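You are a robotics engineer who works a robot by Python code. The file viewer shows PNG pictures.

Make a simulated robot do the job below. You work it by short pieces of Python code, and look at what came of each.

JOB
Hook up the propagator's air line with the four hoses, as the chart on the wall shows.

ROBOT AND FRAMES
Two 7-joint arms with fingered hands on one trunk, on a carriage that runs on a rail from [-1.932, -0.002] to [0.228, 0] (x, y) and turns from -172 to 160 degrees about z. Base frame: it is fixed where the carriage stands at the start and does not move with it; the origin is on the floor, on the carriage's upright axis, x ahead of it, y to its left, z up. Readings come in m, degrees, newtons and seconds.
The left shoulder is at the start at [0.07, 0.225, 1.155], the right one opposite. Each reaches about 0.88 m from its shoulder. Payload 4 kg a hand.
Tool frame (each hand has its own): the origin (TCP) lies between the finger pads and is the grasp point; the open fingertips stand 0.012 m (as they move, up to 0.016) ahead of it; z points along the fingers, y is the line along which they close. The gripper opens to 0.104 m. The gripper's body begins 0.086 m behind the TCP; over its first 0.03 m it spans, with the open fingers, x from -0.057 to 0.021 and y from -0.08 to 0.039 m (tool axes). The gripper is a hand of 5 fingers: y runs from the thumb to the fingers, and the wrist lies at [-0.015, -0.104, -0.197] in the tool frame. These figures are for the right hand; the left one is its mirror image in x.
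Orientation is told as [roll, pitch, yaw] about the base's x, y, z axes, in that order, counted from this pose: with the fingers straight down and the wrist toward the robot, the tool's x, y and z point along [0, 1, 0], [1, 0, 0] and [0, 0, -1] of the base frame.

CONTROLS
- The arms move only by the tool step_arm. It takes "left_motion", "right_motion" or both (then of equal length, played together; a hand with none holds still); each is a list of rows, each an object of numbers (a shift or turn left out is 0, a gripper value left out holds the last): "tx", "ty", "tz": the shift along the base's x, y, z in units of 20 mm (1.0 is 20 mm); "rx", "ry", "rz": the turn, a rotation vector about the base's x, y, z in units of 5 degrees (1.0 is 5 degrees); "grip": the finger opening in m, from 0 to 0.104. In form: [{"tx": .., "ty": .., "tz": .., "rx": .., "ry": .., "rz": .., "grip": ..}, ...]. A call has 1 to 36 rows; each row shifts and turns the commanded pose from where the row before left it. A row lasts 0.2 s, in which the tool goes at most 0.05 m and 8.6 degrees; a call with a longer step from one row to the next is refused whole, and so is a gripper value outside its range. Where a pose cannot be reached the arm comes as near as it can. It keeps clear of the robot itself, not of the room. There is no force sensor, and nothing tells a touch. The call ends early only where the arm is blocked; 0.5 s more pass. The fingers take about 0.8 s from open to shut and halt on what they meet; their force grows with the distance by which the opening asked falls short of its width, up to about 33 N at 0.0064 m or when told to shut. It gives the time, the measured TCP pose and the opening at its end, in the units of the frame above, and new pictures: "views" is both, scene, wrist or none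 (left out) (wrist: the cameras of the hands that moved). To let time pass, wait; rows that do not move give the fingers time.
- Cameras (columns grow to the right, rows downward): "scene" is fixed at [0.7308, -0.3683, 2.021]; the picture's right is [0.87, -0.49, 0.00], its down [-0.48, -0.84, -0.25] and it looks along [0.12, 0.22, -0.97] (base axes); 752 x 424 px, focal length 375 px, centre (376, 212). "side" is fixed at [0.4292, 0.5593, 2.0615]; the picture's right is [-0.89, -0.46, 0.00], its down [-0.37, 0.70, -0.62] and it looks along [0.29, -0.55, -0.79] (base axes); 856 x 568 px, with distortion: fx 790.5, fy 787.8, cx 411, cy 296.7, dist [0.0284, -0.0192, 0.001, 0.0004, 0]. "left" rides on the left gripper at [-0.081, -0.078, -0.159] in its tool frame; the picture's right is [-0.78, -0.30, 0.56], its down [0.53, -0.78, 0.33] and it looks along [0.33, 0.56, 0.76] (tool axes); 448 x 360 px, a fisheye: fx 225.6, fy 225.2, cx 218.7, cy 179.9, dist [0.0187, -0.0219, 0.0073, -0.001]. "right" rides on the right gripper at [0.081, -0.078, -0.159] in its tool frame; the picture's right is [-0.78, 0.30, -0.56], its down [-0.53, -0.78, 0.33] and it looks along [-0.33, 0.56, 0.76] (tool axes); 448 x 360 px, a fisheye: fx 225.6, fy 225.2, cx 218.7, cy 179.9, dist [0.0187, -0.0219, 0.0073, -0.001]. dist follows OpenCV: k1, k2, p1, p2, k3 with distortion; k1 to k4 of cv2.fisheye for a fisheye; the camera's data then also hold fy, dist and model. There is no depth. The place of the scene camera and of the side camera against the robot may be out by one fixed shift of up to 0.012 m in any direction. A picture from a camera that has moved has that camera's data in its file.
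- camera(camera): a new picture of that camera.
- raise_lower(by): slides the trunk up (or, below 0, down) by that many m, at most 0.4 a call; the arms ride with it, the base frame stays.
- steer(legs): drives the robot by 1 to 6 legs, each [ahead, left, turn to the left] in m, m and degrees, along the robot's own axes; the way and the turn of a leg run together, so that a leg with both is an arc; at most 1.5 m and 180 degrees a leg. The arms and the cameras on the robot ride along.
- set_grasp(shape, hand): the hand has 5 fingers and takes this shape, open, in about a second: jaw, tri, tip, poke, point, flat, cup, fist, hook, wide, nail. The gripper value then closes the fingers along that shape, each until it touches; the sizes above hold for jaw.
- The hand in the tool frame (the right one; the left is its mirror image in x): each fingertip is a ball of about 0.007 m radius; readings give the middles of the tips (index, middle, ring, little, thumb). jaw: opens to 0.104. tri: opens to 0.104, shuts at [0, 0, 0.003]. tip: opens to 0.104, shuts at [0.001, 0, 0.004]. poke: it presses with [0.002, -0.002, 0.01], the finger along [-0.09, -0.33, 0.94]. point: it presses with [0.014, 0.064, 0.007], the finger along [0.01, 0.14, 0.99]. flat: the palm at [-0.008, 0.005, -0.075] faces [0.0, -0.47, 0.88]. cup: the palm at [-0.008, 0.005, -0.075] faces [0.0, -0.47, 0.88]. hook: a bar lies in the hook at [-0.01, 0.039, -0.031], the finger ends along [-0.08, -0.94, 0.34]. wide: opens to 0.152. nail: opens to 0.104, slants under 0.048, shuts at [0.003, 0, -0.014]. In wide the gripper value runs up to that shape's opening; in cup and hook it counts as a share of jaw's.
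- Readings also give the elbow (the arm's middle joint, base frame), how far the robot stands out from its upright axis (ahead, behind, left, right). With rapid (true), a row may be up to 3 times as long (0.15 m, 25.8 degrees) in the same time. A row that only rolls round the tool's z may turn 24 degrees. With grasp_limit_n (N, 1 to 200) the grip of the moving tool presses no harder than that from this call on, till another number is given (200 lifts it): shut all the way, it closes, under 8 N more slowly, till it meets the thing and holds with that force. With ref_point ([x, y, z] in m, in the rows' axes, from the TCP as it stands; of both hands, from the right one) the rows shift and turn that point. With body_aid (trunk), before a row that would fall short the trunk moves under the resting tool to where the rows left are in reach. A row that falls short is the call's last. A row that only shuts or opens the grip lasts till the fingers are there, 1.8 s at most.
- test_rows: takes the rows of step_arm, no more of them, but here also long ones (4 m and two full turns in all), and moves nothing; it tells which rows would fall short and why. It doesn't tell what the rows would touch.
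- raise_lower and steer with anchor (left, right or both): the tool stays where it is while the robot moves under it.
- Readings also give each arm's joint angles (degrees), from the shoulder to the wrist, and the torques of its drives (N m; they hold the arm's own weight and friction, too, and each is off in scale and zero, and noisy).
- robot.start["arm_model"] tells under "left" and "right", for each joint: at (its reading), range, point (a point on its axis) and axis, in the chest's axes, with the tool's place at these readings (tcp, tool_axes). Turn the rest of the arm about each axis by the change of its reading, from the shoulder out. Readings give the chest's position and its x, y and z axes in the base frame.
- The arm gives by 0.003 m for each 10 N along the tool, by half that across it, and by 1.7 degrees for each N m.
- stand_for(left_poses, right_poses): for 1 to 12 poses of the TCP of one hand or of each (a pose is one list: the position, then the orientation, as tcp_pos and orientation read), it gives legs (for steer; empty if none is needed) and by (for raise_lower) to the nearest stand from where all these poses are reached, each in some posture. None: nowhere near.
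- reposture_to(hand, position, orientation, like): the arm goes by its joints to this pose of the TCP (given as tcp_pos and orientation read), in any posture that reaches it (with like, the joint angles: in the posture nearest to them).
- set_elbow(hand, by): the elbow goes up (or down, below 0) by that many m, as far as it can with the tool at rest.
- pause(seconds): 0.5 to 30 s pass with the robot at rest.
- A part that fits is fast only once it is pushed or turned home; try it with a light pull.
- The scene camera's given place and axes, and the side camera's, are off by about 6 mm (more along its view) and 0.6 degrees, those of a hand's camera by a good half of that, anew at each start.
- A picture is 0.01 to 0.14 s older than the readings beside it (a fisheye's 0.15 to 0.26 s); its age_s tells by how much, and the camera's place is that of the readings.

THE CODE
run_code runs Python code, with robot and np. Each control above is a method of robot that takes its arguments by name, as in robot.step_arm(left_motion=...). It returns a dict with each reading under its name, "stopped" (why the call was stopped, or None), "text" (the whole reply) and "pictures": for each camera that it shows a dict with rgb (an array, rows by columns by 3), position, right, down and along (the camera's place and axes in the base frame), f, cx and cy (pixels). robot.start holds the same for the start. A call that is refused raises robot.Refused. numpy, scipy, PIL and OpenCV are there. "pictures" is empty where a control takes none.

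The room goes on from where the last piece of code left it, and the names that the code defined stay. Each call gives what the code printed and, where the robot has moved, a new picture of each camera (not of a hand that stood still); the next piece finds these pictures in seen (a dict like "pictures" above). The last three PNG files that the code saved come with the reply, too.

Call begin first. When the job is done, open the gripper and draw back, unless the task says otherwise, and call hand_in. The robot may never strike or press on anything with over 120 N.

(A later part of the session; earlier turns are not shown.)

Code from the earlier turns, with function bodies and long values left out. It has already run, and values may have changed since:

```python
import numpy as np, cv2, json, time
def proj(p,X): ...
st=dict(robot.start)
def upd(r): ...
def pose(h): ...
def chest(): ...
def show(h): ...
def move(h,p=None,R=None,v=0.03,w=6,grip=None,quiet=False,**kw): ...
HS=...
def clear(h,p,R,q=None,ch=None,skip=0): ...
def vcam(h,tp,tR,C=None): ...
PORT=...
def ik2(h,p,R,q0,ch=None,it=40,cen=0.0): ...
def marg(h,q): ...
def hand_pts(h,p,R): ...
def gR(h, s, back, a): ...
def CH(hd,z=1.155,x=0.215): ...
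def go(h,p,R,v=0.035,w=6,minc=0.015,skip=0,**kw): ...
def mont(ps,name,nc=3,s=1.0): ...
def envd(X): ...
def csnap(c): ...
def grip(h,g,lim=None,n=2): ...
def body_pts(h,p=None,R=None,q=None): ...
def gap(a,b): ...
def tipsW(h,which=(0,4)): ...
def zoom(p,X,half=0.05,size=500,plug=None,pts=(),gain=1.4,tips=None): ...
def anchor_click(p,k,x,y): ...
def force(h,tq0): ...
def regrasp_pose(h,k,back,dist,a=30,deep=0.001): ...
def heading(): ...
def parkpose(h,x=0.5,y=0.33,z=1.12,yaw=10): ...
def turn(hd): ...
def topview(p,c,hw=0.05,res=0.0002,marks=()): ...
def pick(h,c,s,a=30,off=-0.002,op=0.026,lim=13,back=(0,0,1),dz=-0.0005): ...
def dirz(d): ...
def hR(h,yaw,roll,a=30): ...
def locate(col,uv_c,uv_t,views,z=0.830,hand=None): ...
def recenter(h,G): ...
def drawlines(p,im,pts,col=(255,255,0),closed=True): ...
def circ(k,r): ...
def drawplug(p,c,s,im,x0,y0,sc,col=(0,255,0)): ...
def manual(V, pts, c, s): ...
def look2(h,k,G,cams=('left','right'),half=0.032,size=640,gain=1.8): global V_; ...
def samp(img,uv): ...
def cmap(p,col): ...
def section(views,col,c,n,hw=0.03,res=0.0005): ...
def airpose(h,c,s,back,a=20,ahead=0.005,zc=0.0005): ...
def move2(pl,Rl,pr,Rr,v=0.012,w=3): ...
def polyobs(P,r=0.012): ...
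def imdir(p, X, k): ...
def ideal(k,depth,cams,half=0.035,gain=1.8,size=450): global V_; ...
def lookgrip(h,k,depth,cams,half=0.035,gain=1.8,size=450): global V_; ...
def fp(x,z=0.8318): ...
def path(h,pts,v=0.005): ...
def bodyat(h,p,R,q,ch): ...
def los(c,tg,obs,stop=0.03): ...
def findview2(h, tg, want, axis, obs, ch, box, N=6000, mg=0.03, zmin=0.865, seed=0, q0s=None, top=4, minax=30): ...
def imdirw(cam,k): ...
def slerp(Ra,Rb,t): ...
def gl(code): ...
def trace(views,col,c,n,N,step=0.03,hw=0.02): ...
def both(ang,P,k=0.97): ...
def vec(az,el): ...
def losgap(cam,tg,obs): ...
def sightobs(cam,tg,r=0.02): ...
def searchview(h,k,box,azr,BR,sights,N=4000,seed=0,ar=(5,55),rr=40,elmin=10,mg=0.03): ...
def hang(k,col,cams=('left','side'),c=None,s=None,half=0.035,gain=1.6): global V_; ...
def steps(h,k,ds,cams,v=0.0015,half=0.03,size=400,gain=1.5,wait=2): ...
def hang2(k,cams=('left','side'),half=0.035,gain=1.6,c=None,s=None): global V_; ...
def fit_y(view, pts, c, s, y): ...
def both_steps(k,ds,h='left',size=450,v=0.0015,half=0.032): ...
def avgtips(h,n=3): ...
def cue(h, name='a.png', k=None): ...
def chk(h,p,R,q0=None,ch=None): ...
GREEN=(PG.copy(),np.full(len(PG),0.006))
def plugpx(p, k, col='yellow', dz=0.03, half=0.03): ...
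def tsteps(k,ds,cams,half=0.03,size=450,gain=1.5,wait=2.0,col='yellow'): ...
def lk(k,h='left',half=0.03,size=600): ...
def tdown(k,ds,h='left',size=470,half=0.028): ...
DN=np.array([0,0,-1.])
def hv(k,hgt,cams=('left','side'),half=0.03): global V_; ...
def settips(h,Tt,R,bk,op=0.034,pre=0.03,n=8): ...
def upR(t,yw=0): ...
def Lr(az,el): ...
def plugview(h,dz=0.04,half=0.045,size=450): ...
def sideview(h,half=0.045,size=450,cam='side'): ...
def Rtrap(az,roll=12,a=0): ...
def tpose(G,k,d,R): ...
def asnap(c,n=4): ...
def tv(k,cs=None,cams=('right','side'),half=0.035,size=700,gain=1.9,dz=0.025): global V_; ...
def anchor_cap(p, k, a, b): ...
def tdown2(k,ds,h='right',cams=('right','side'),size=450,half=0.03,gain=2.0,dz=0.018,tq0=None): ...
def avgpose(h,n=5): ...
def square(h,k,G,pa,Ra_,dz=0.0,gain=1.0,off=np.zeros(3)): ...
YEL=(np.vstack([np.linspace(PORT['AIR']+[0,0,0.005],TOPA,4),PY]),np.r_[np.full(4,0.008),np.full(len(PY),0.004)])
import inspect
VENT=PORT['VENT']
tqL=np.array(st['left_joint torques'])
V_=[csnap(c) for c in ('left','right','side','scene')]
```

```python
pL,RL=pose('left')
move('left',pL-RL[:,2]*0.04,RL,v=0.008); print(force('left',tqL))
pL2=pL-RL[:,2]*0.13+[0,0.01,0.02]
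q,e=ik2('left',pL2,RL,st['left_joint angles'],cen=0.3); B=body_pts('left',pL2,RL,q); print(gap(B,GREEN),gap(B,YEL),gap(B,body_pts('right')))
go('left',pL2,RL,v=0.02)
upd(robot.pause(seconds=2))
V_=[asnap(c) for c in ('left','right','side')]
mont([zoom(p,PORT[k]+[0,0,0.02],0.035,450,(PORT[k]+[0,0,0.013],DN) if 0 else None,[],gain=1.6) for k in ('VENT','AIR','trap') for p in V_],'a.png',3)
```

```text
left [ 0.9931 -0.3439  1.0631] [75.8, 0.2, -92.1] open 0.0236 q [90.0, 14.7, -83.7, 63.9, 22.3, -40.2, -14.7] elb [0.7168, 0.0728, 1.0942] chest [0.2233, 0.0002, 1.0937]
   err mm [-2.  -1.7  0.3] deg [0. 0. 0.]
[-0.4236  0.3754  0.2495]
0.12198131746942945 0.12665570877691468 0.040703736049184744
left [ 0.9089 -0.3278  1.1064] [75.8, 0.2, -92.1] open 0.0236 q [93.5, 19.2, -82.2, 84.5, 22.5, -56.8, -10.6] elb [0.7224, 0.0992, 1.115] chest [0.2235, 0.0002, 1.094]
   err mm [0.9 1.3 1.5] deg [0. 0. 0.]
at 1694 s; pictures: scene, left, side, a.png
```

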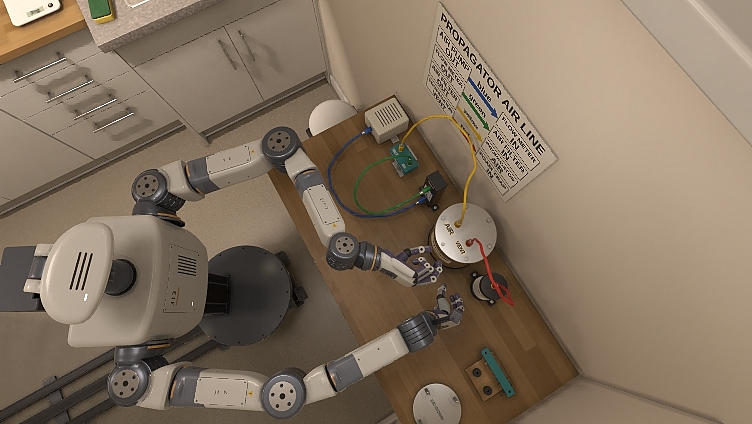

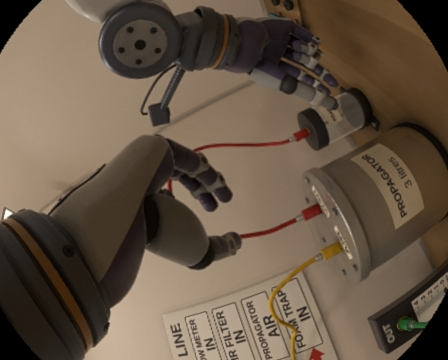

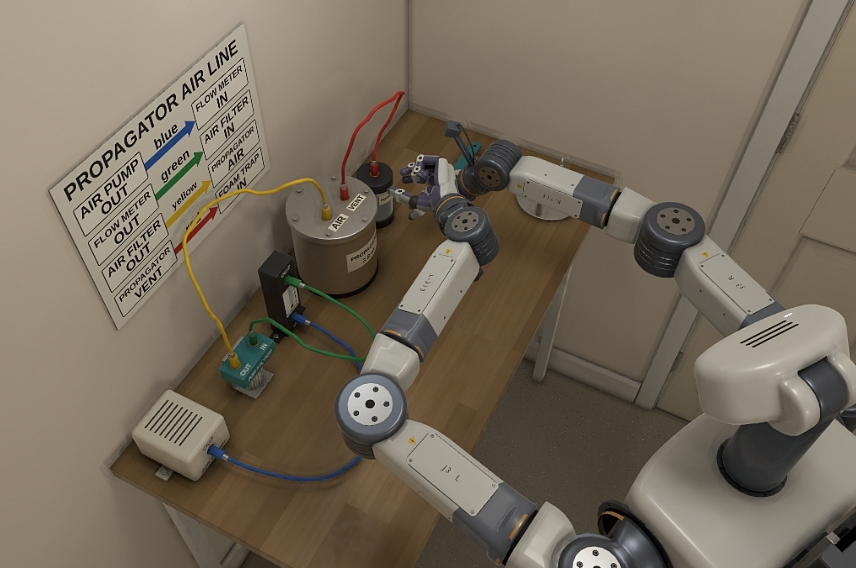

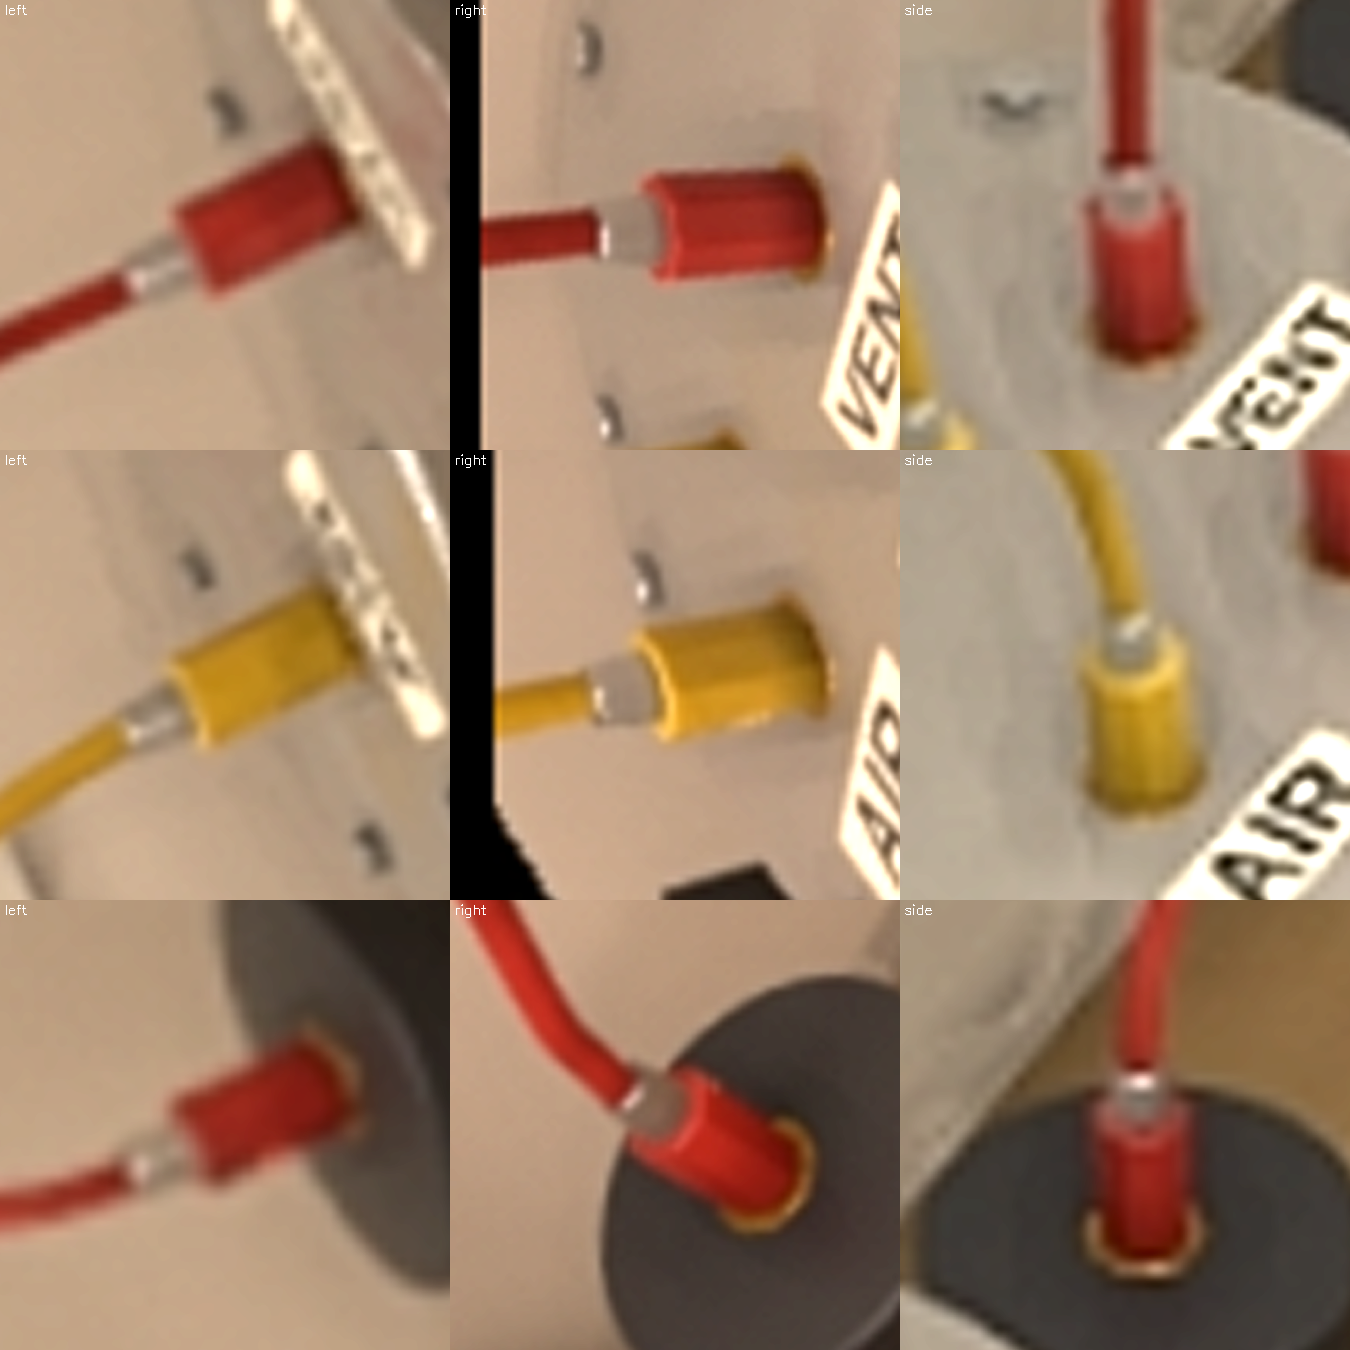

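```python
pR,RR=pose('right')
go('right',pR+[-0.04,-0.05,0.03],RR,v=0.02)
for d in ([-0.10,-0.12,0.09],[-0.14,-0.16,0.14]):
    chk('right',pR+d,RR)
trap=PORT['trap']
for az in (140,155,170,185):
    R=gR('left',DN,dirz(az),0); p=trap+dirz(az)*0.09+[0,0,0.09]
    q,e=ik2('left',p,R,st['left_joint angles'],cen=0.3); vc=vcam('left',p,R); B=body_pts('left',p,R,q)
    print(az,round(e,4),round(marg('left',q)),np.round(q),clear('left',p,R,q),np.round(vc['position'],3),np.round(proj(vc,trap)),round(gap(B,GREEN),3))
```

```text
right [ 0.8928 -0.4794  0.9612] [45.7, 31.4, -70.4] open 0.0369 q [92.8, 20.4, -89.9, 44.5, -87.7, 54.8, -86.6] elb [0.4231, -0.4691, 1.1092] chest [0.2235, 0.0004, 1.094]
   err mm [0.3 1.  0.1] deg [0. 0. 0.]
right [ 0.832 -0.55   1.021] e 0.0 marg 48 q [ 96.  31. -84.  50. -87.  63. -93.] clear (0.105, 'disc', 8) gap 0.16
right [ 0.792 -0.59   1.071] e 0.0 marg 46 q [101.  36. -83.  49. -84.  69. -98.] clear (0.142, 'rwall', 13) gap 0.205
140 0.0 32 [ 86.   9. -92.  37.  10.  21. -12.] (0.007, 'prop', 15) [ 0.913 -0.258  0.952] [329. 193.] 0.034
155 0.0 29 [ 81.   6. -79.  47.   0.  -6. -14.] (0.03, 'prop', 15) [ 0.861 -0.301  0.952] [329. 193.] 0.052
170 0.0 18 [ 81.  -5. -78.  39. -13. -23.  -3.] (0.056, 'prop', 16) [ 0.822 -0.357  0.952] [329. 193.] 0.097
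185 0.0888 0 [ 85. -23. -54.   2. -43. -25.   5.] (0.084, 'prop', 16) [ 0.798 -0.421  0.952] [329. 193.] 0.157
at 1695 s; pictures: scene, right, side
```

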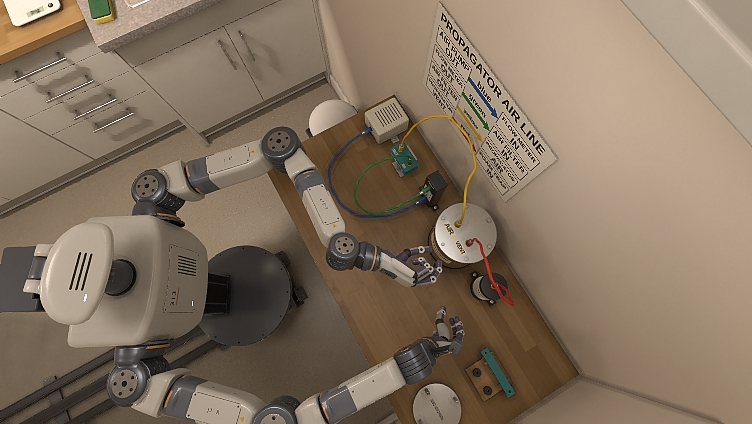

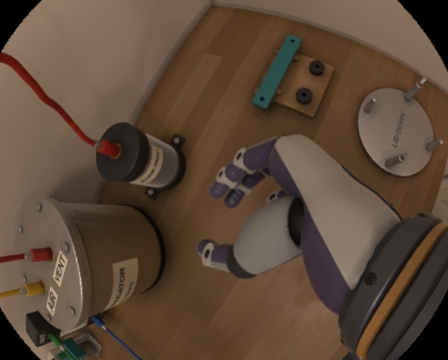

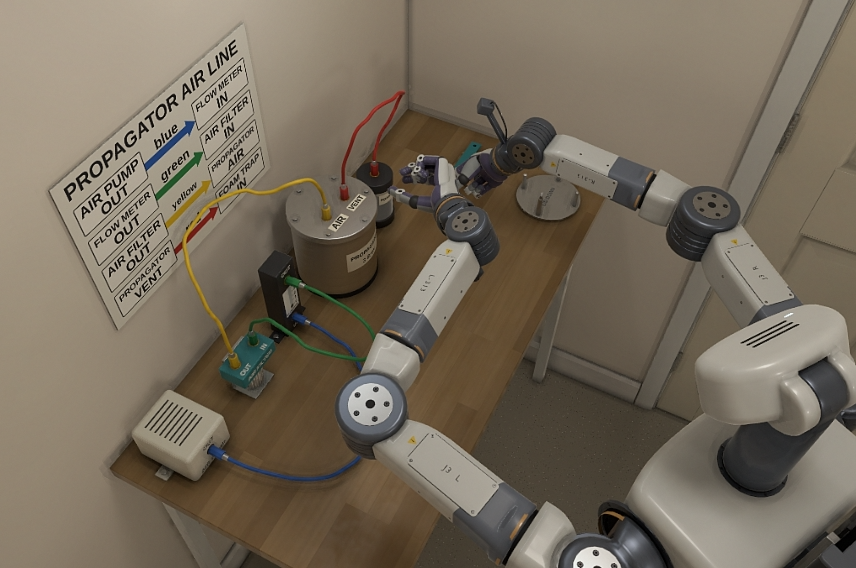

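```python
go('right',pR+[-0.14,-0.16,0.14],RR,v=0.03)
R=gR('left',DN,dirz(165),0); p=trap+dirz(165)*0.095+[0,0,0.086]
pL,RL=pose('left'); q=np.array(st['left_joint angles'],float); BRn=body_pts('right')
for t in np.linspace(0,1,5):
    pp=pL+(p-pL)*t; Rr=slerp(RL,R,t); q,e=ik2('left',pp,Rr,q,cen=0.3); B=body_pts('left',pp,Rr,q)
    print(round(e,4),clear('left',pp,Rr,q),round(gap(B,BRn),3),round(gap(B,GREEN),3))
go('left',p,R,v=0.015)
upd(robot.pause(seconds=1))
pl=asnap('left',6); print(pl['position'])
mont([zoom(pl,trap+[0,0,0.012],0.03,700,None,[],gain=1.8),zoom(pl,trap+[0,0,0.012],0.03,700,(trap+[0,0,0.013],DN),[trap],gain=1.8)],'a.png',2)
```

```text
right [ 0.7937 -0.5912  1.0721] [45.8, 31.4, -70.3] open 0.0369 q [101.5, 35.4, -84.9, 47.7, -82.3, 68.1, -98.3] elb [0.3497, -0.5237, 1.1535] chest [0.2235, 0.0003, 1.0939]
   err mm [ 1.2 -0.8  1. ] deg [ 0.03 -0.08  0.05]
0.0 (0.108, 'prop', 1) 0.205 0.123
0.0 (0.086, 'prop', 1) 0.181 0.099
0.0 (0.068, 'prop', 1) 0.161 0.082
0.0 (0.055, 'prop', 16) 0.147 0.072
0.0 (0.047, 'prop', 16) 0.13 0.075
left [ 0.9589 -0.4524  1.025 ] [90.2, 0.2, -104.7] open 0.0236 q [79.4, 0.3, -79.4, 46.1, -14.5, -20.5, -0.7] elb [0.6784, -0.0032, 1.0424] chest [0.2233, 0.0014, 1.1038]
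   err mm [-1.4  1.5 -2.5] deg [ 0.14 -0.24  0.3 ]
[ 0.8262 -0.3351  0.9458]
at 1701 s; pictures: scene, right, left, side, a.png
```

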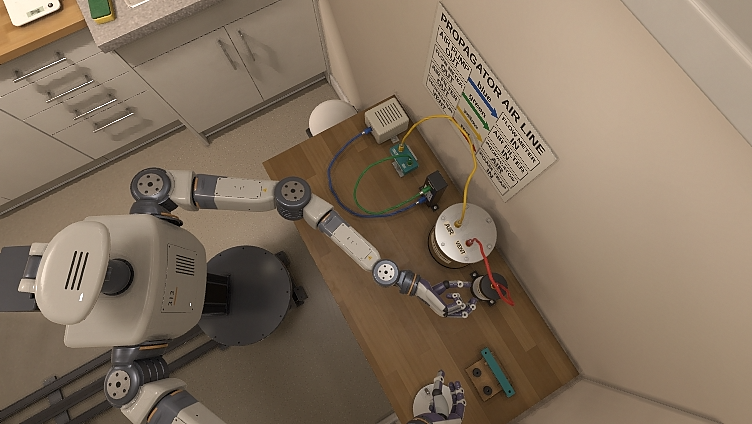

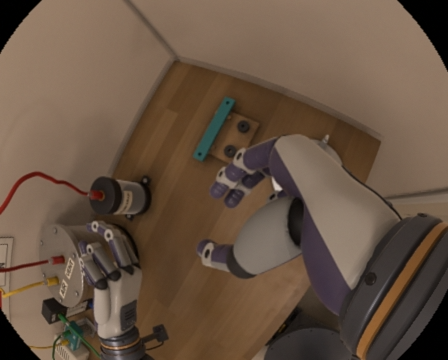

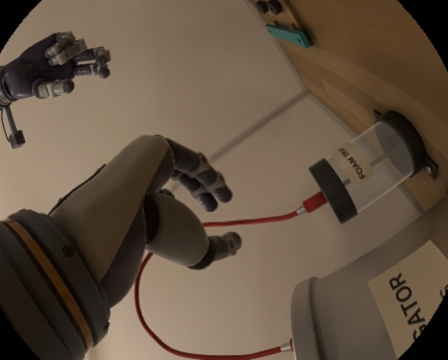

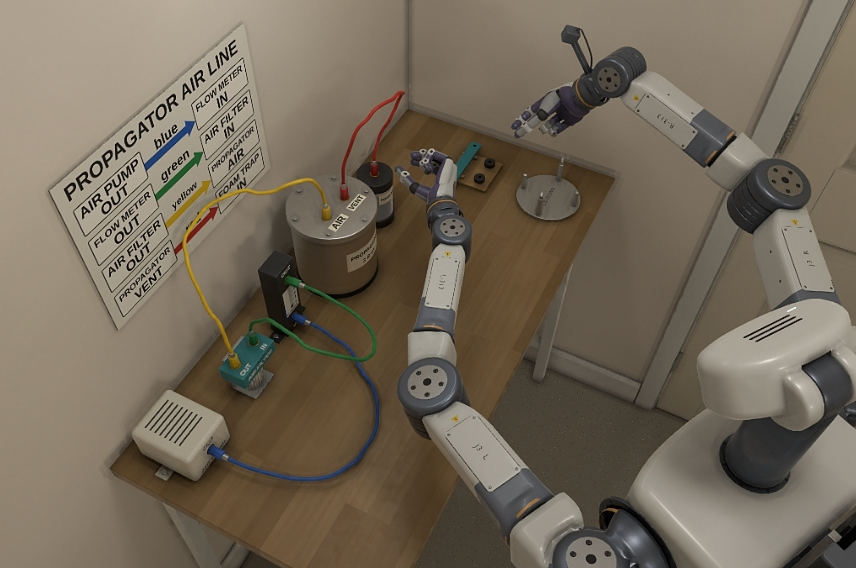

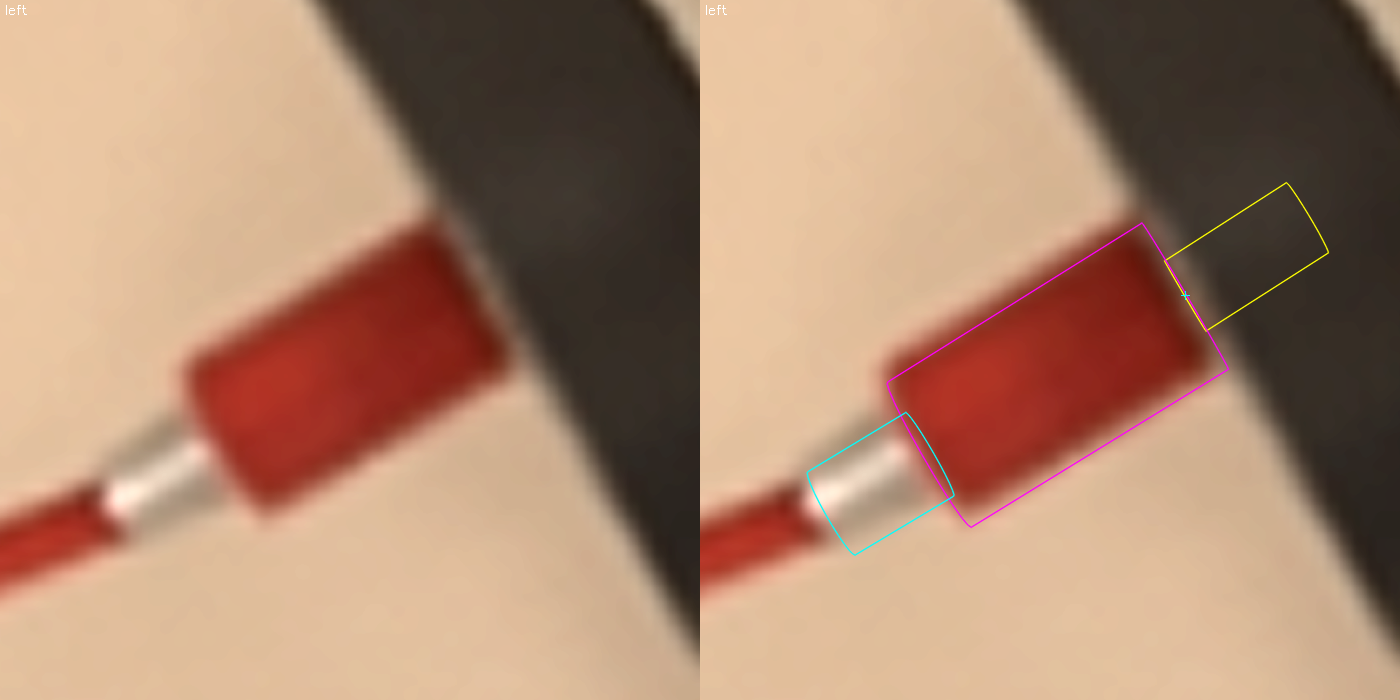

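```python
Rob=gR('left',DN,dirz(160),0); Pob=trap+dirz(160)*0.15+[0,0,0.088]
qob,e=ik2('left',Pob,Rob,st['left_joint angles'],cen=0.3); Bob=body_pts('left',Pob,Rob,qob); print(e,clear('left',Pob,Rob,qob),gap(Bob,GREEN),vcam('left',Pob,Rob)['position'])
camL=vcam('left',Pob,Rob)['position']
for az in (195,205,215,225):
  for a in (10,18):
    R=gR('right',DN,dirz(az),a); p=trap+[0,0,0.0515]-R[:,2]*0.0038
    q,e=ik2('right',p,R,[100,23,-120,55,50,36,-30],cen=0.3); B=body_pts('right',p,R,q)
    print(az,a,round(e,4),round(marg('right',q)),np.round(q),clear('right',p,R,q,skip=2),round(gap(B,Bob),3),round(losgap(camL,trap+[0,0,0.003],B),3),np.round(vcam('right',p,R)['position'],3))
```

```text
1.926965045987246e-08 (0.068, 'prop', 16) 0.06425974854668604 [ 0.7898 -0.2982  0.9504]
195 10 0.1392 3 [  88.    2. -126.    5.   27.   73.    1.] (0.014, 'capper', 14) 0.048 0.039 [ 0.908 -0.597  0.942]
195 18 0.1424 3 [  90.    2. -129.    5.   24.   73.    9.] (0.038, 'capper', 14) 0.048 0.042 [ 0.903 -0.598  0.966]
205 10 0.1683 3 [  88.    3. -125.    5.   26.   81.   -0.] (0.008, 'capper', 14) 0.06 0.039 [ 0.931 -0.62   0.942]
205 18 0.1708 3 [  90.    3. -128.    5.   24.   81.    6.] (0.035, 'capper', 14) 0.058 0.041 [ 0.926 -0.622  0.966]
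215 10 0.1988 3 [  88.    4. -126.    5.   26.   90.   -3.] (0.008, 'capper', 14) 0.073 0.04 [ 0.957 -0.639  0.942]
215 18 0.2003 3 [  90.    3. -128.    5.   23.   89.    3.] (0.035, 'capper', 14) 0.07 0.041 [ 0.953 -0.642  0.966]
225 10 0.2298 3 [  88.    4. -127.    5.   25.   97.   -5.] (0.008, 'capper', 14) 0.078 0.04 [ 0.986 -0.653  0.942]
225 18 0.2302 3 [  90.    4. -129.    5.   23.   97.   -1.] (0.035, 'capper', 14) 0.077 0.041 [ 0.983 -0.657  0.966]
at 1701 s; pictures: none, as the robot has not moved
```

```python
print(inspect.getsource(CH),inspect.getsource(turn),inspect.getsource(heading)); print(heading(), st['chest_position'] if 'chest_position' in st else chest()[0])
for hd in (-28,-36,-44,-52):
  ch=CH(0.224,hd,1.10) if 0 else None
  break
```

```text
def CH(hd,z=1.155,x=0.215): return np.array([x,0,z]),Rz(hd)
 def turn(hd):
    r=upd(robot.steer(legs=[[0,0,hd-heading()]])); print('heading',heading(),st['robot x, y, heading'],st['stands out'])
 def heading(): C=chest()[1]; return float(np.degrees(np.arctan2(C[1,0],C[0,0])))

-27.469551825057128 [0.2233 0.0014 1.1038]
at 1701 s; pictures: none, as the robot has not moved
```

```python
pR,RR=pose('right'); print(st['stands out'], st['robot x, y, heading'])
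for hd in (-36,-44,-52):
  ch=CH(hd,1.10,0.224)
  for az in (165,175,185,195):
    a=14
    R=gR('left',DN,dirz(az),a); p=trap+[0,0,0.0515]-R[:,2]*0.0038
    q,e=ik2('left',p,R,[80,0,-70,40,0,-25,-10],ch,cen=0.3); B=bodyat('left',p,R,q,ch)
    E=envd(B[0][:len(HS)]); 
    print(hd,az,round(e,4),round(marg('left',q)),np.round(q),clear('left',p,R,q,ch,skip=2),'prop',round((E['prop']-B[1][:len(HS)]).min(),3),np.round(vcam('left',p,R)['position'],3))
```

```text
[0.88, 2.164, 0.282, 1.21] [0.2255, 0.0026, -27.7]
-36 165 0.0173 0 [  94.   -3. -147.   17.   44.    5.   21.] (0.009, 'prop', 15) prop 0.009 [ 0.902 -0.356  0.955]
-36 175 0.0167 7 [  89.   -8. -128.    9.   69.   -8.  -21.] (0.021, 'prop', 15) prop 0.021 [ 0.883 -0.384  0.955]
-36 185 0.0303 0 [ 86. -13. -96.   2.  21. -19.  -5.] (0.032, 'prop', 16) prop 0.032 [ 0.87  -0.414  0.955]
-36 195 0.0513 0 [ 86. -16. -51.   2. -22. -31.  -8.] (0.04, 'prop', 16) prop 0.04 [ 0.861 -0.447  0.955]
-44 165 0.0 33 [ 83.  17. -79.  35.  41. -14. -42.] (0.009, 'prop', 15) prop 0.009 [ 0.902 -0.356  0.955]
-44 175 0.0 30 [ 81.  11. -70.  32.  14. -23. -24.] (0.021, 'prop', 15) prop 0.021 [ 0.883 -0.384  0.955]
-44 185 0.0 15 [ 83.   1. -68.  17.   1. -27. -13.] (0.032, 'prop', 16) prop 0.032 [ 0.87  -0.414  0.955]
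-44 195 0.0285 24 [ 78.   1. -48.  27. -19. -42. -14.] (0.04, 'prop', 16) prop 0.04 [ 0.861 -0.447  0.955]
-52 165 0.0 50 [ 79.  34. -73.  52.  27. -21. -31.] (0.009, 'prop', 15) prop 0.009 [ 0.902 -0.356  0.955]
-52 175 0.0 48 [ 77.  29. -67.  50.  11. -32. -20.] (0.021, 'prop', 15) prop 0.021 [ 0.883 -0.384  0.955]
-52 185 0.0 42 [ 77.  22. -65.  44.   1. -40. -13.] (0.032, 'prop', 16) prop 0.032 [ 0.87  -0.414  0.955]
-52 195 0.0 28 [ 80.  13. -64.  30.  -7. -46.  -7.] (0.04, 'prop', 16) prop 0.04 [ 0.861 -0.447  0.955]
at 1701 s; pictures: none, as the robot has not moved
```

```python
pT=np.array([0.60,-0.50,1.10]); pL,RL=pose('left')
q=np.array(st['right_joint angles'],float)
for t in np.linspace(0,1,4):
    pp=pR+(pT-pR)*t; q,e=ik2('right',pp,RR,q,cen=0.3); B=body_pts('right',pp,RR,q); print(round(e,4),round(marg('right',q)),np.round(q),clear('right',pp,RR,q),round(gap(B,body_pts('left')),3))
ql=np.array(st['left_joint angles'],float)
for hd in (-35,-44,-52):
    ch=CH(hd,1.10,0.224); q,e=ik2('right',pT,RR,q,ch,cen=0.3); ql,el=ik2('left',pL,RL,ql,ch,cen=0.3)
    print(hd,round(e,4),round(marg('right',q)),np.round(q),clear('right',pT,RR,q,ch),'|',round(el,4),np.round(ql),clear('left',pL,RL,ql,ch),round(gap(bodyat('right',pT,RR,q,ch),bodyat('left',pL,RL,ql,ch)),3),round(gap(bodyat('left',pL,RL,ql,ch),GREEN),3))
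```

```text
0.0 46 [ 99.  36. -83.  48. -84.  68. -98.] (0.141, 'rwall', 13) 0.13
0.0 46 [100.  49. -82.  73. -87.  69. -86.] (0.164, 'disc', 0) 0.154
0.0 43 [101.  60. -80.  91. -88.  72. -78.] (0.186, 'disc', 0) 0.182
0.0 38 [103.  69. -77. 106. -87.  75. -72.] (0.197, 'rwall', 'arm') 0.201
-35 0.0 42 [103.  58. -79. 100. -86.  73. -73.] (0.203, 'rwall', 'arm') | 0.0 [ 77.  14. -76.  60. -11. -27.  -7.] (0.047, 'prop', 16) 0.201 0.052
-44 0.0 45 [103.  44. -80.  92. -85.  70. -76.] (0.221, 'rwall', 'arm') | 0.0 [ 73.  29. -71.  73.  -9. -33. -10.] (0.047, 'prop', 16) 0.201 0.03
-52 0.0 46 [103.  32. -81.  84. -83.  69. -80.] (0.223, 'disc', 2) | 0.0 [ 68.  42. -66.  82.  -8. -37. -11.] (0.047, 'prop', 16) 0.201 0.014
at 1701 s; pictures: none, as the robot has not moved
```

```python
go('right',pT,RR,v=0.035)
Rt=gR('left',DN,dirz(185),14)
go('left',trap+dirz(180)*0.13+[0,0,0.11],slerp(RL,Rt,0.7),v=0.015)
upd(robot.set_elbow(hand='left',by=0.04)); show('left')
r=upd(robot.steer(legs=[[0,0,-12]],anchor='both')); print(r['stopped'],heading()); show('left'); print(gap(body_pts('left'),GREEN))
r=upd(robot.steer(legs=[[0,0,-12]],anchor='both')); print(r['stopped'],heading()); show('left'); show('right'); print(gap(body_pts('left'),GREEN))
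```

```text
right [ 0.5987 -0.4984  1.1024] [45.8, 31.4, -70.4] open 0.0369 q [107.6, 69.2, -81.5, 105.2, -85.2, 75.2, -71.7] elb [0.1536, -0.5678, 1.1413] chest [0.2241, -0.0001, 1.0964]
   err mm [-1.3  1.6  2.4] deg [ 0.03 -0.08 -0.05]
left [ 0.9228 -0.4792  1.0512] [80.0, -0.9, -90.9] open 0.0236 q [87.1, -12.3, -81.9, 36.9, 6.8, -39.2, -7.2] elb [0.6398, -0.0654, 1.0881] chest [0.224, -0.0001, 1.1003]
   err mm [ 0.8 -0.7 -0.3] deg [-0.48  0.24  0.01]
left [ 0.9221 -0.4793  1.0522] [80.0, -0.9, -91.0] open 0.0236 q [94.3, -12.7, -102.4, 36.7, 19.3, -37.3, 4.7] elb [0.6325, -0.0658, 1.1196] chest [0.2242, -0.0003, 1.1007]
None -39.4284906498219
left [ 0.923  -0.4791  1.0526] [80.5, -0.6, -90.9] open 0.0236 q [97.3, 9.8, -105.0, 60.7, 15.5, -49.6, 11.0] elb [0.7043, -0.0529, 1.1407] chest [0.2243, 0.0011, 1.1016]
0.14423758020772828
None -51.1129139525451
left [ 0.9259 -0.4733  1.053 ] [80.7, -0.8, -90.5] open 0.0236 q [99.4, 30.1, -106.1, 77.4, 13.0, -57.9, 12.8] elb [0.7505, -0.0517, 1.1456] chest [0.2242, 0.0013, 1.1013]
right [ 0.6015 -0.4983  1.1036] [45.5, 31.2, -70.5] open 0.0366 q [102.7, 32.4, -80.7, 84.8, -84.1, 69.2, -79.2] elb [0.1455, -0.5273, 1.1683] chest [0.2242, 0.0013, 1.1013]
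0.12142161517035846
at 1710 s; pictures: scene, right, left, side
```

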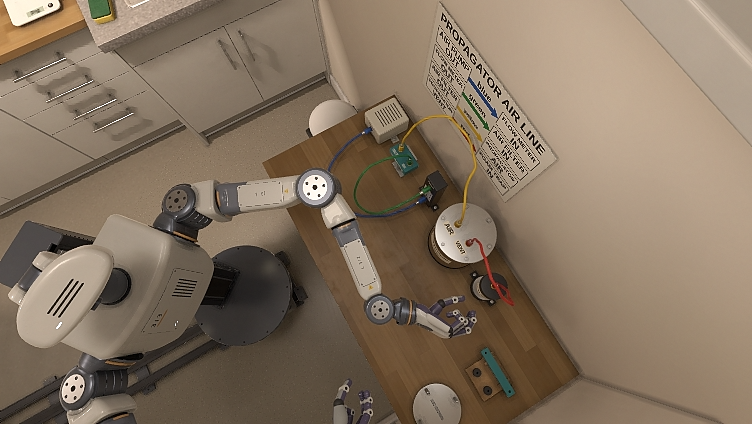

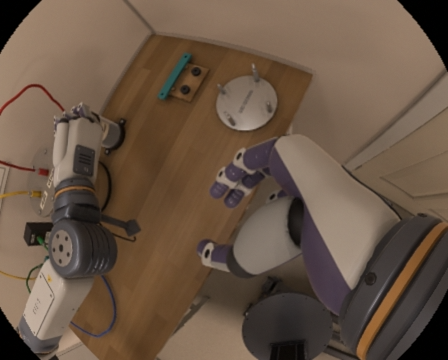

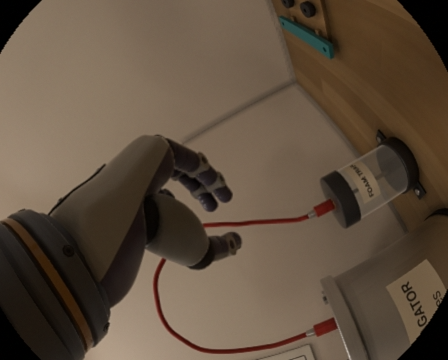

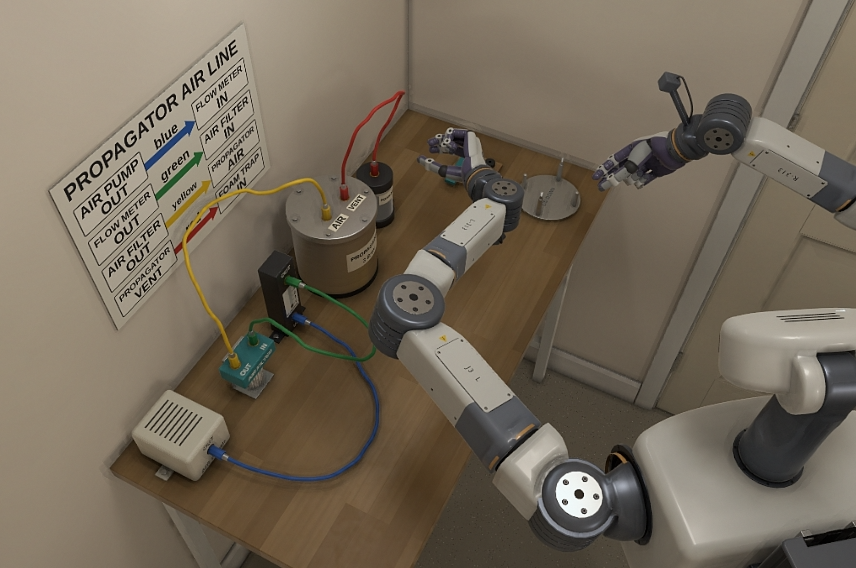

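```python
Rt=gR('left',DN,dirz(186),12)
hp=trap+[0,0,0.052]
Pt=hp-Rt[:,2]*0.0038
grip('left',0.034)
chk('left',Pt,Rt)
go('left',Pt-Rt[:,2]*0.045,Rt,v=0.012)
upd(robot.pause(seconds=0.8))
V_=[asnap(c) for c in ('left','side','scene')]
pts=[trap+[0,0,z] for z in (0,0.026,0.036,0.052,0.07)]
mont([zoom(p,trap+[0,0,0.04],0.05,600,None,pts,gain=1.6) for p in V_],'a.png',3)
```

```text
left opening 0.0315 tips [-0.0084, 0.0236, 0.0041] [0.0086, 0.0241, 0.0042] [-0.0006, -0.0242, 0.0034]
left [ 1.048 -0.479  0.994] e 0.0 marg 39 q [ 84.  21. -86.  41.   6. -40.   0.] clear (0.033, 'prop', 16) gap 0.195
left [ 1.0054 -0.4842  1.0027] [77.9, -0.2, -84.0] open 0.0315 q [92.4, 22.7, -104.9, 53.0, 14.4, -47.8, 12.1] elb [0.7329, -0.0902, 1.1117] chest [0.2244, 0.0012, 1.1013]
   err mm [ 0.8 -0.7 -0.9] deg [-0.21  0.08 -0.  ]
at 1714 s; pictures: scene, left, side, a.png
```

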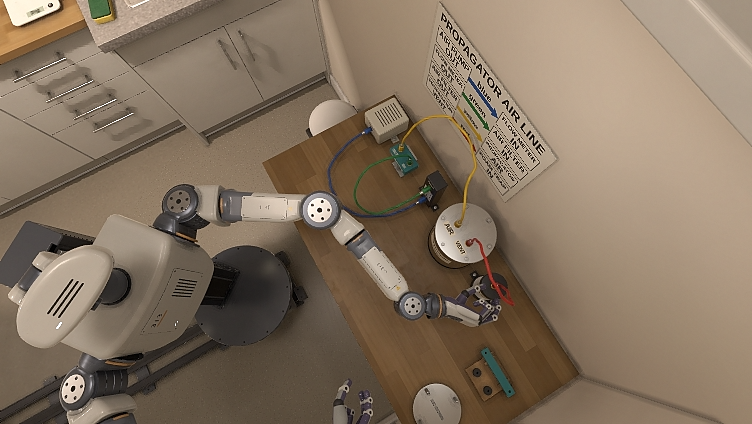

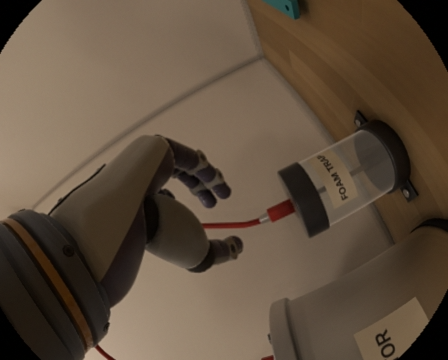

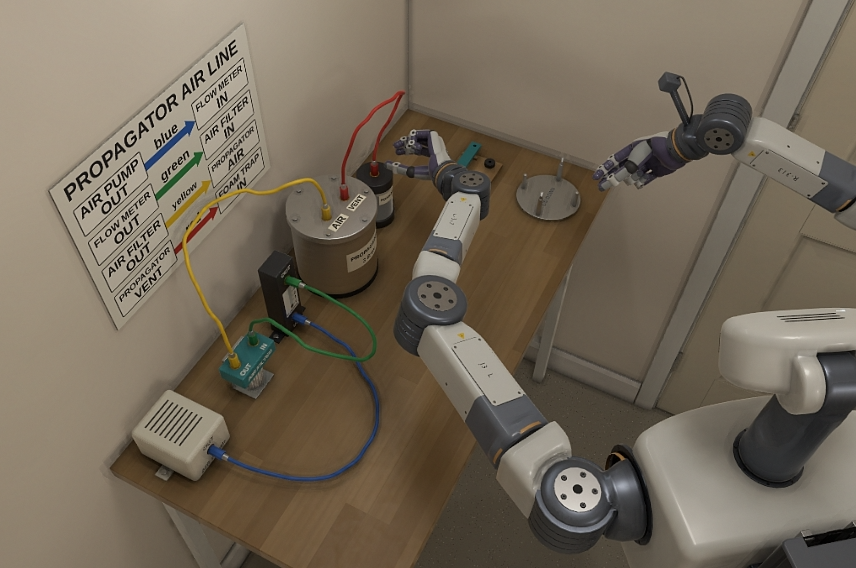

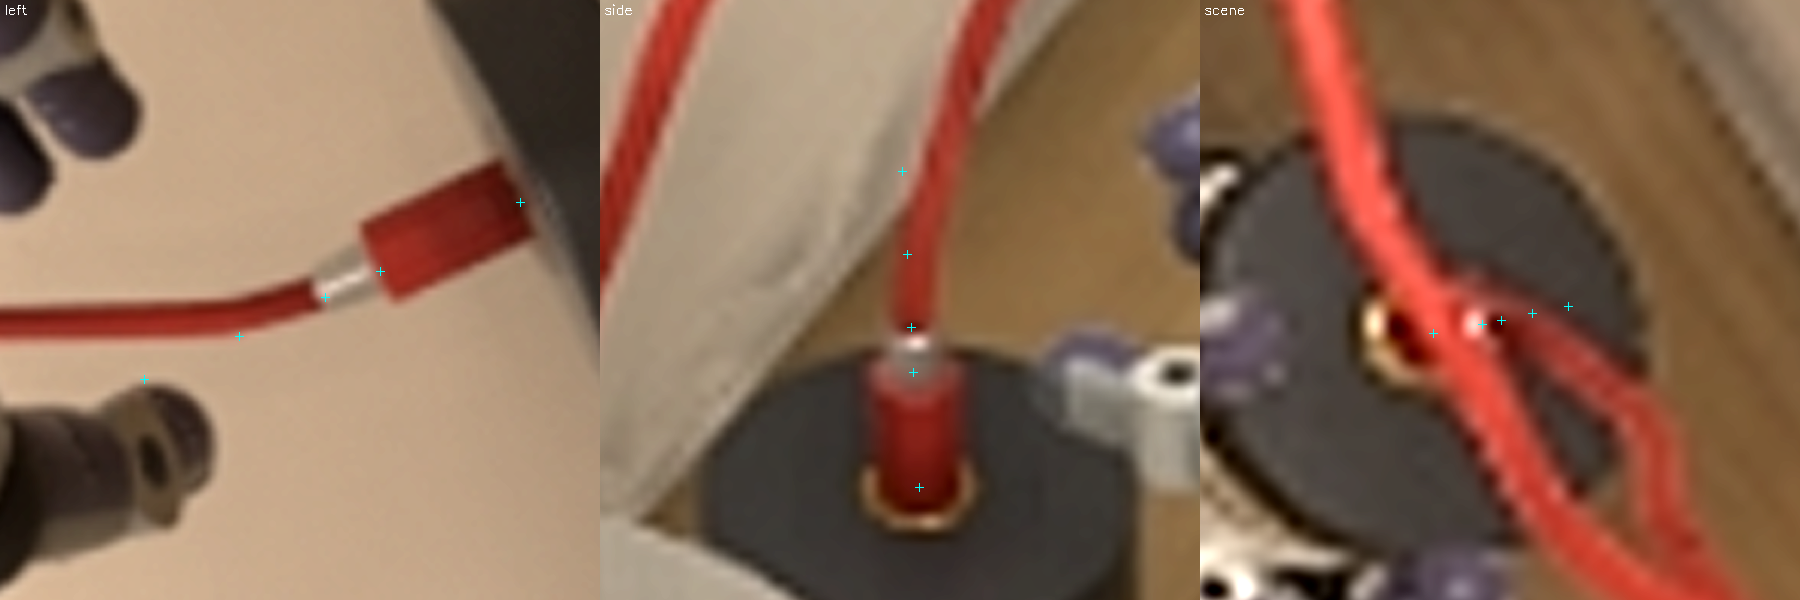

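```python
upd(robot.set_grasp(shape='tip',hand='left')); grip('left',0.036,n=4)
bk=dirz(190); Rt=gR('left',DN,bk,18); Tt=trap+[0,0,0.0205]-bk*0.001
Pp=Tt-Rt[:,2]*0.003
chk('left',Pp,Rt); X,r_=hand_pts('left',Pp,Rt); E=envd(X); print({k:round(float((E[k]-r_)[2:].min()),3) for k in ('prop','trap','table','capper')})
print(np.array(st['left_fingertips']))
go('left',Pp+bk*0.035+[0,0,0.004],Rt,v=0.01,minc=0.004,skip=2)
upd(robot.pause(seconds=0.8))
V_=[asnap(c) for c in ('left','side','scene')]
mont([zoom(p,trap+[0,0,0.02],0.05,600,None,[trap,Tt]+tipsW('left'),gain=1.6) for p in V_],'a.png',3)
```

```text
left opening 0.0333 tips [-0.0008, 0.0254, 0.0042] [0.0085, -0.0034, -0.0472] [0.0004, -0.0255, 0.0029]
left [ 1.05  -0.479  0.963] e 0.0 marg 30 q [ 83.  16. -85.  32.  11. -39.  -0.] clear (0.016, 'trap', 2) gap 0.194
{'prop': 0.035, 'trap': 0.016, 'table': 0.081, 'capper': 0.114}
[[-0.0008  0.0254  0.0042]
 [ 0.0085 -0.0034 -0.0472]
 [ 0.0256 -0.0069 -0.0552]
 [ 0.0358 -0.0073 -0.0602]
 [ 0.0004 -0.0255  0.0029]]
left [ 1.0157 -0.4847  0.9676] [72.1, -0.1, -79.9] open 0.0333 q [89.0, 18.2, -102.6, 42.9, 19.5, -46.0, 10.5] elb [0.7173, -0.1138, 1.0913] chest [0.2242, 0.0016, 1.1013]
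   err mm [-0.   0.2  0.7] deg [-0.08 -0.12  0.1 ]
at 1720 s; pictures: scene, left, side, a.png
```

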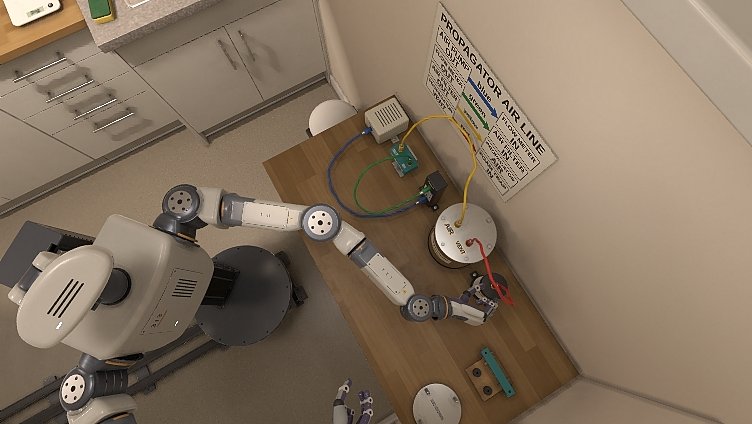

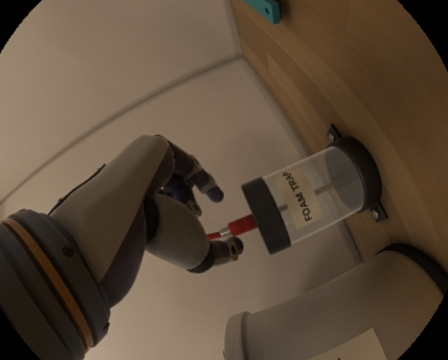

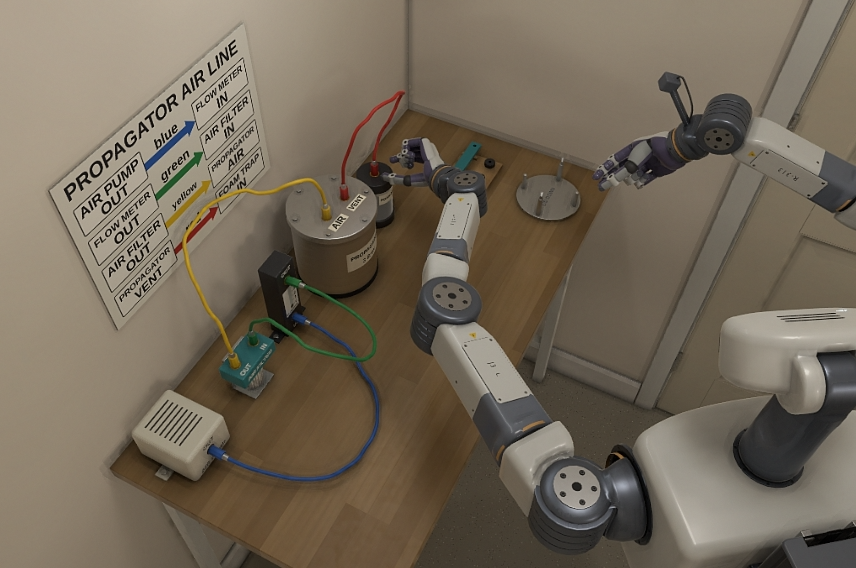

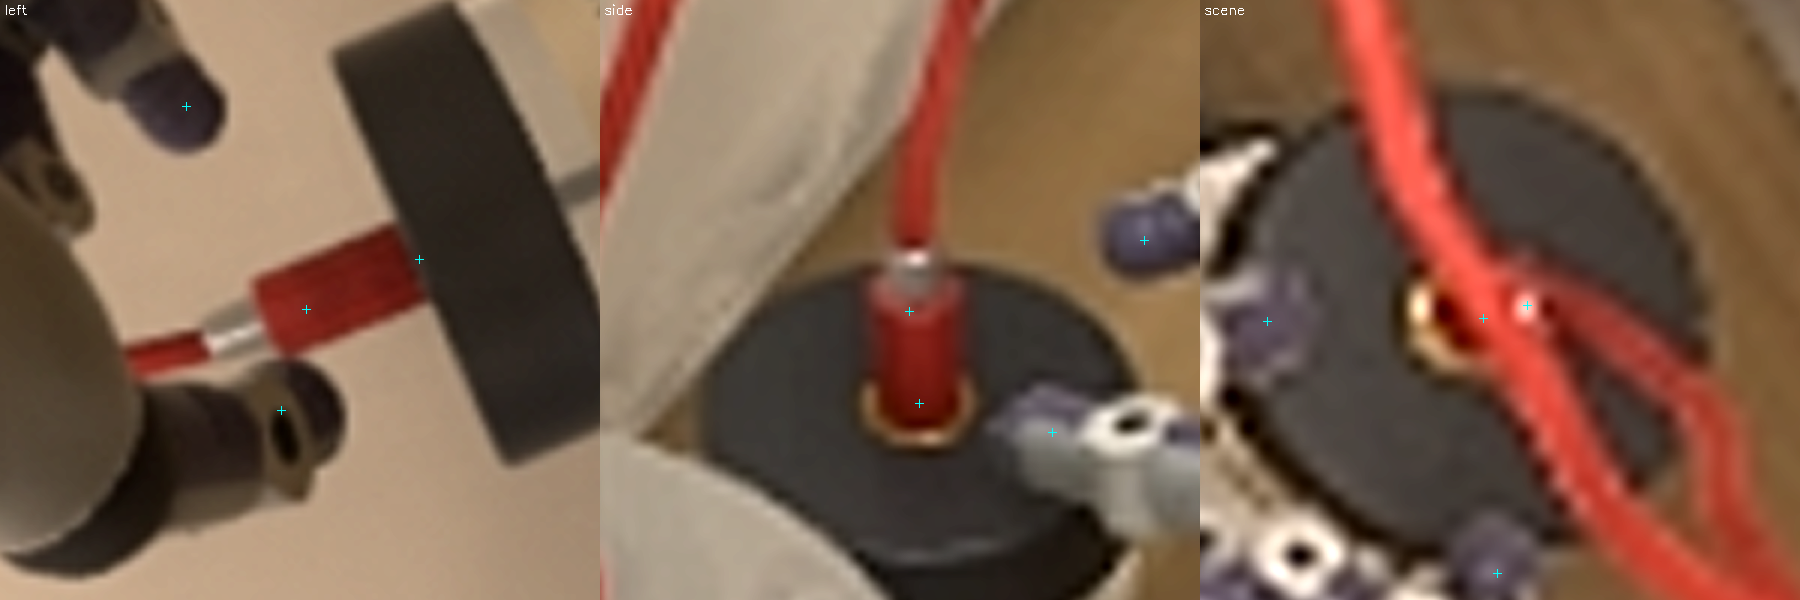

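```python
settips('left',Tt,Rt,bk,op=0.03,pre=0,n=5)
upd(robot.pause(seconds=0.6))
V_=[asnap(c) for c in ('left','side','scene')]
mont([zoom(p,trap+[0,0,0.02],0.04,600,None,[trap,Tt]+tipsW('left'),gain=1.6) for p in V_],'a.png',3)
```

```text
left opening 0.0297 tips [0.0005, 0.0222, 0.0042] [0.0085, -0.0034, -0.0472] [0.0, -0.0219, 0.0033]
tips err [ 0.2  1.6 -1.1] deep 0.4
tips err [-1.3 -0.1  0.7] deep -1.3
tips err [-0.  -0.3  0.2] deep -0.1
at 1730 s; pictures: scene, left, side, a.png
```

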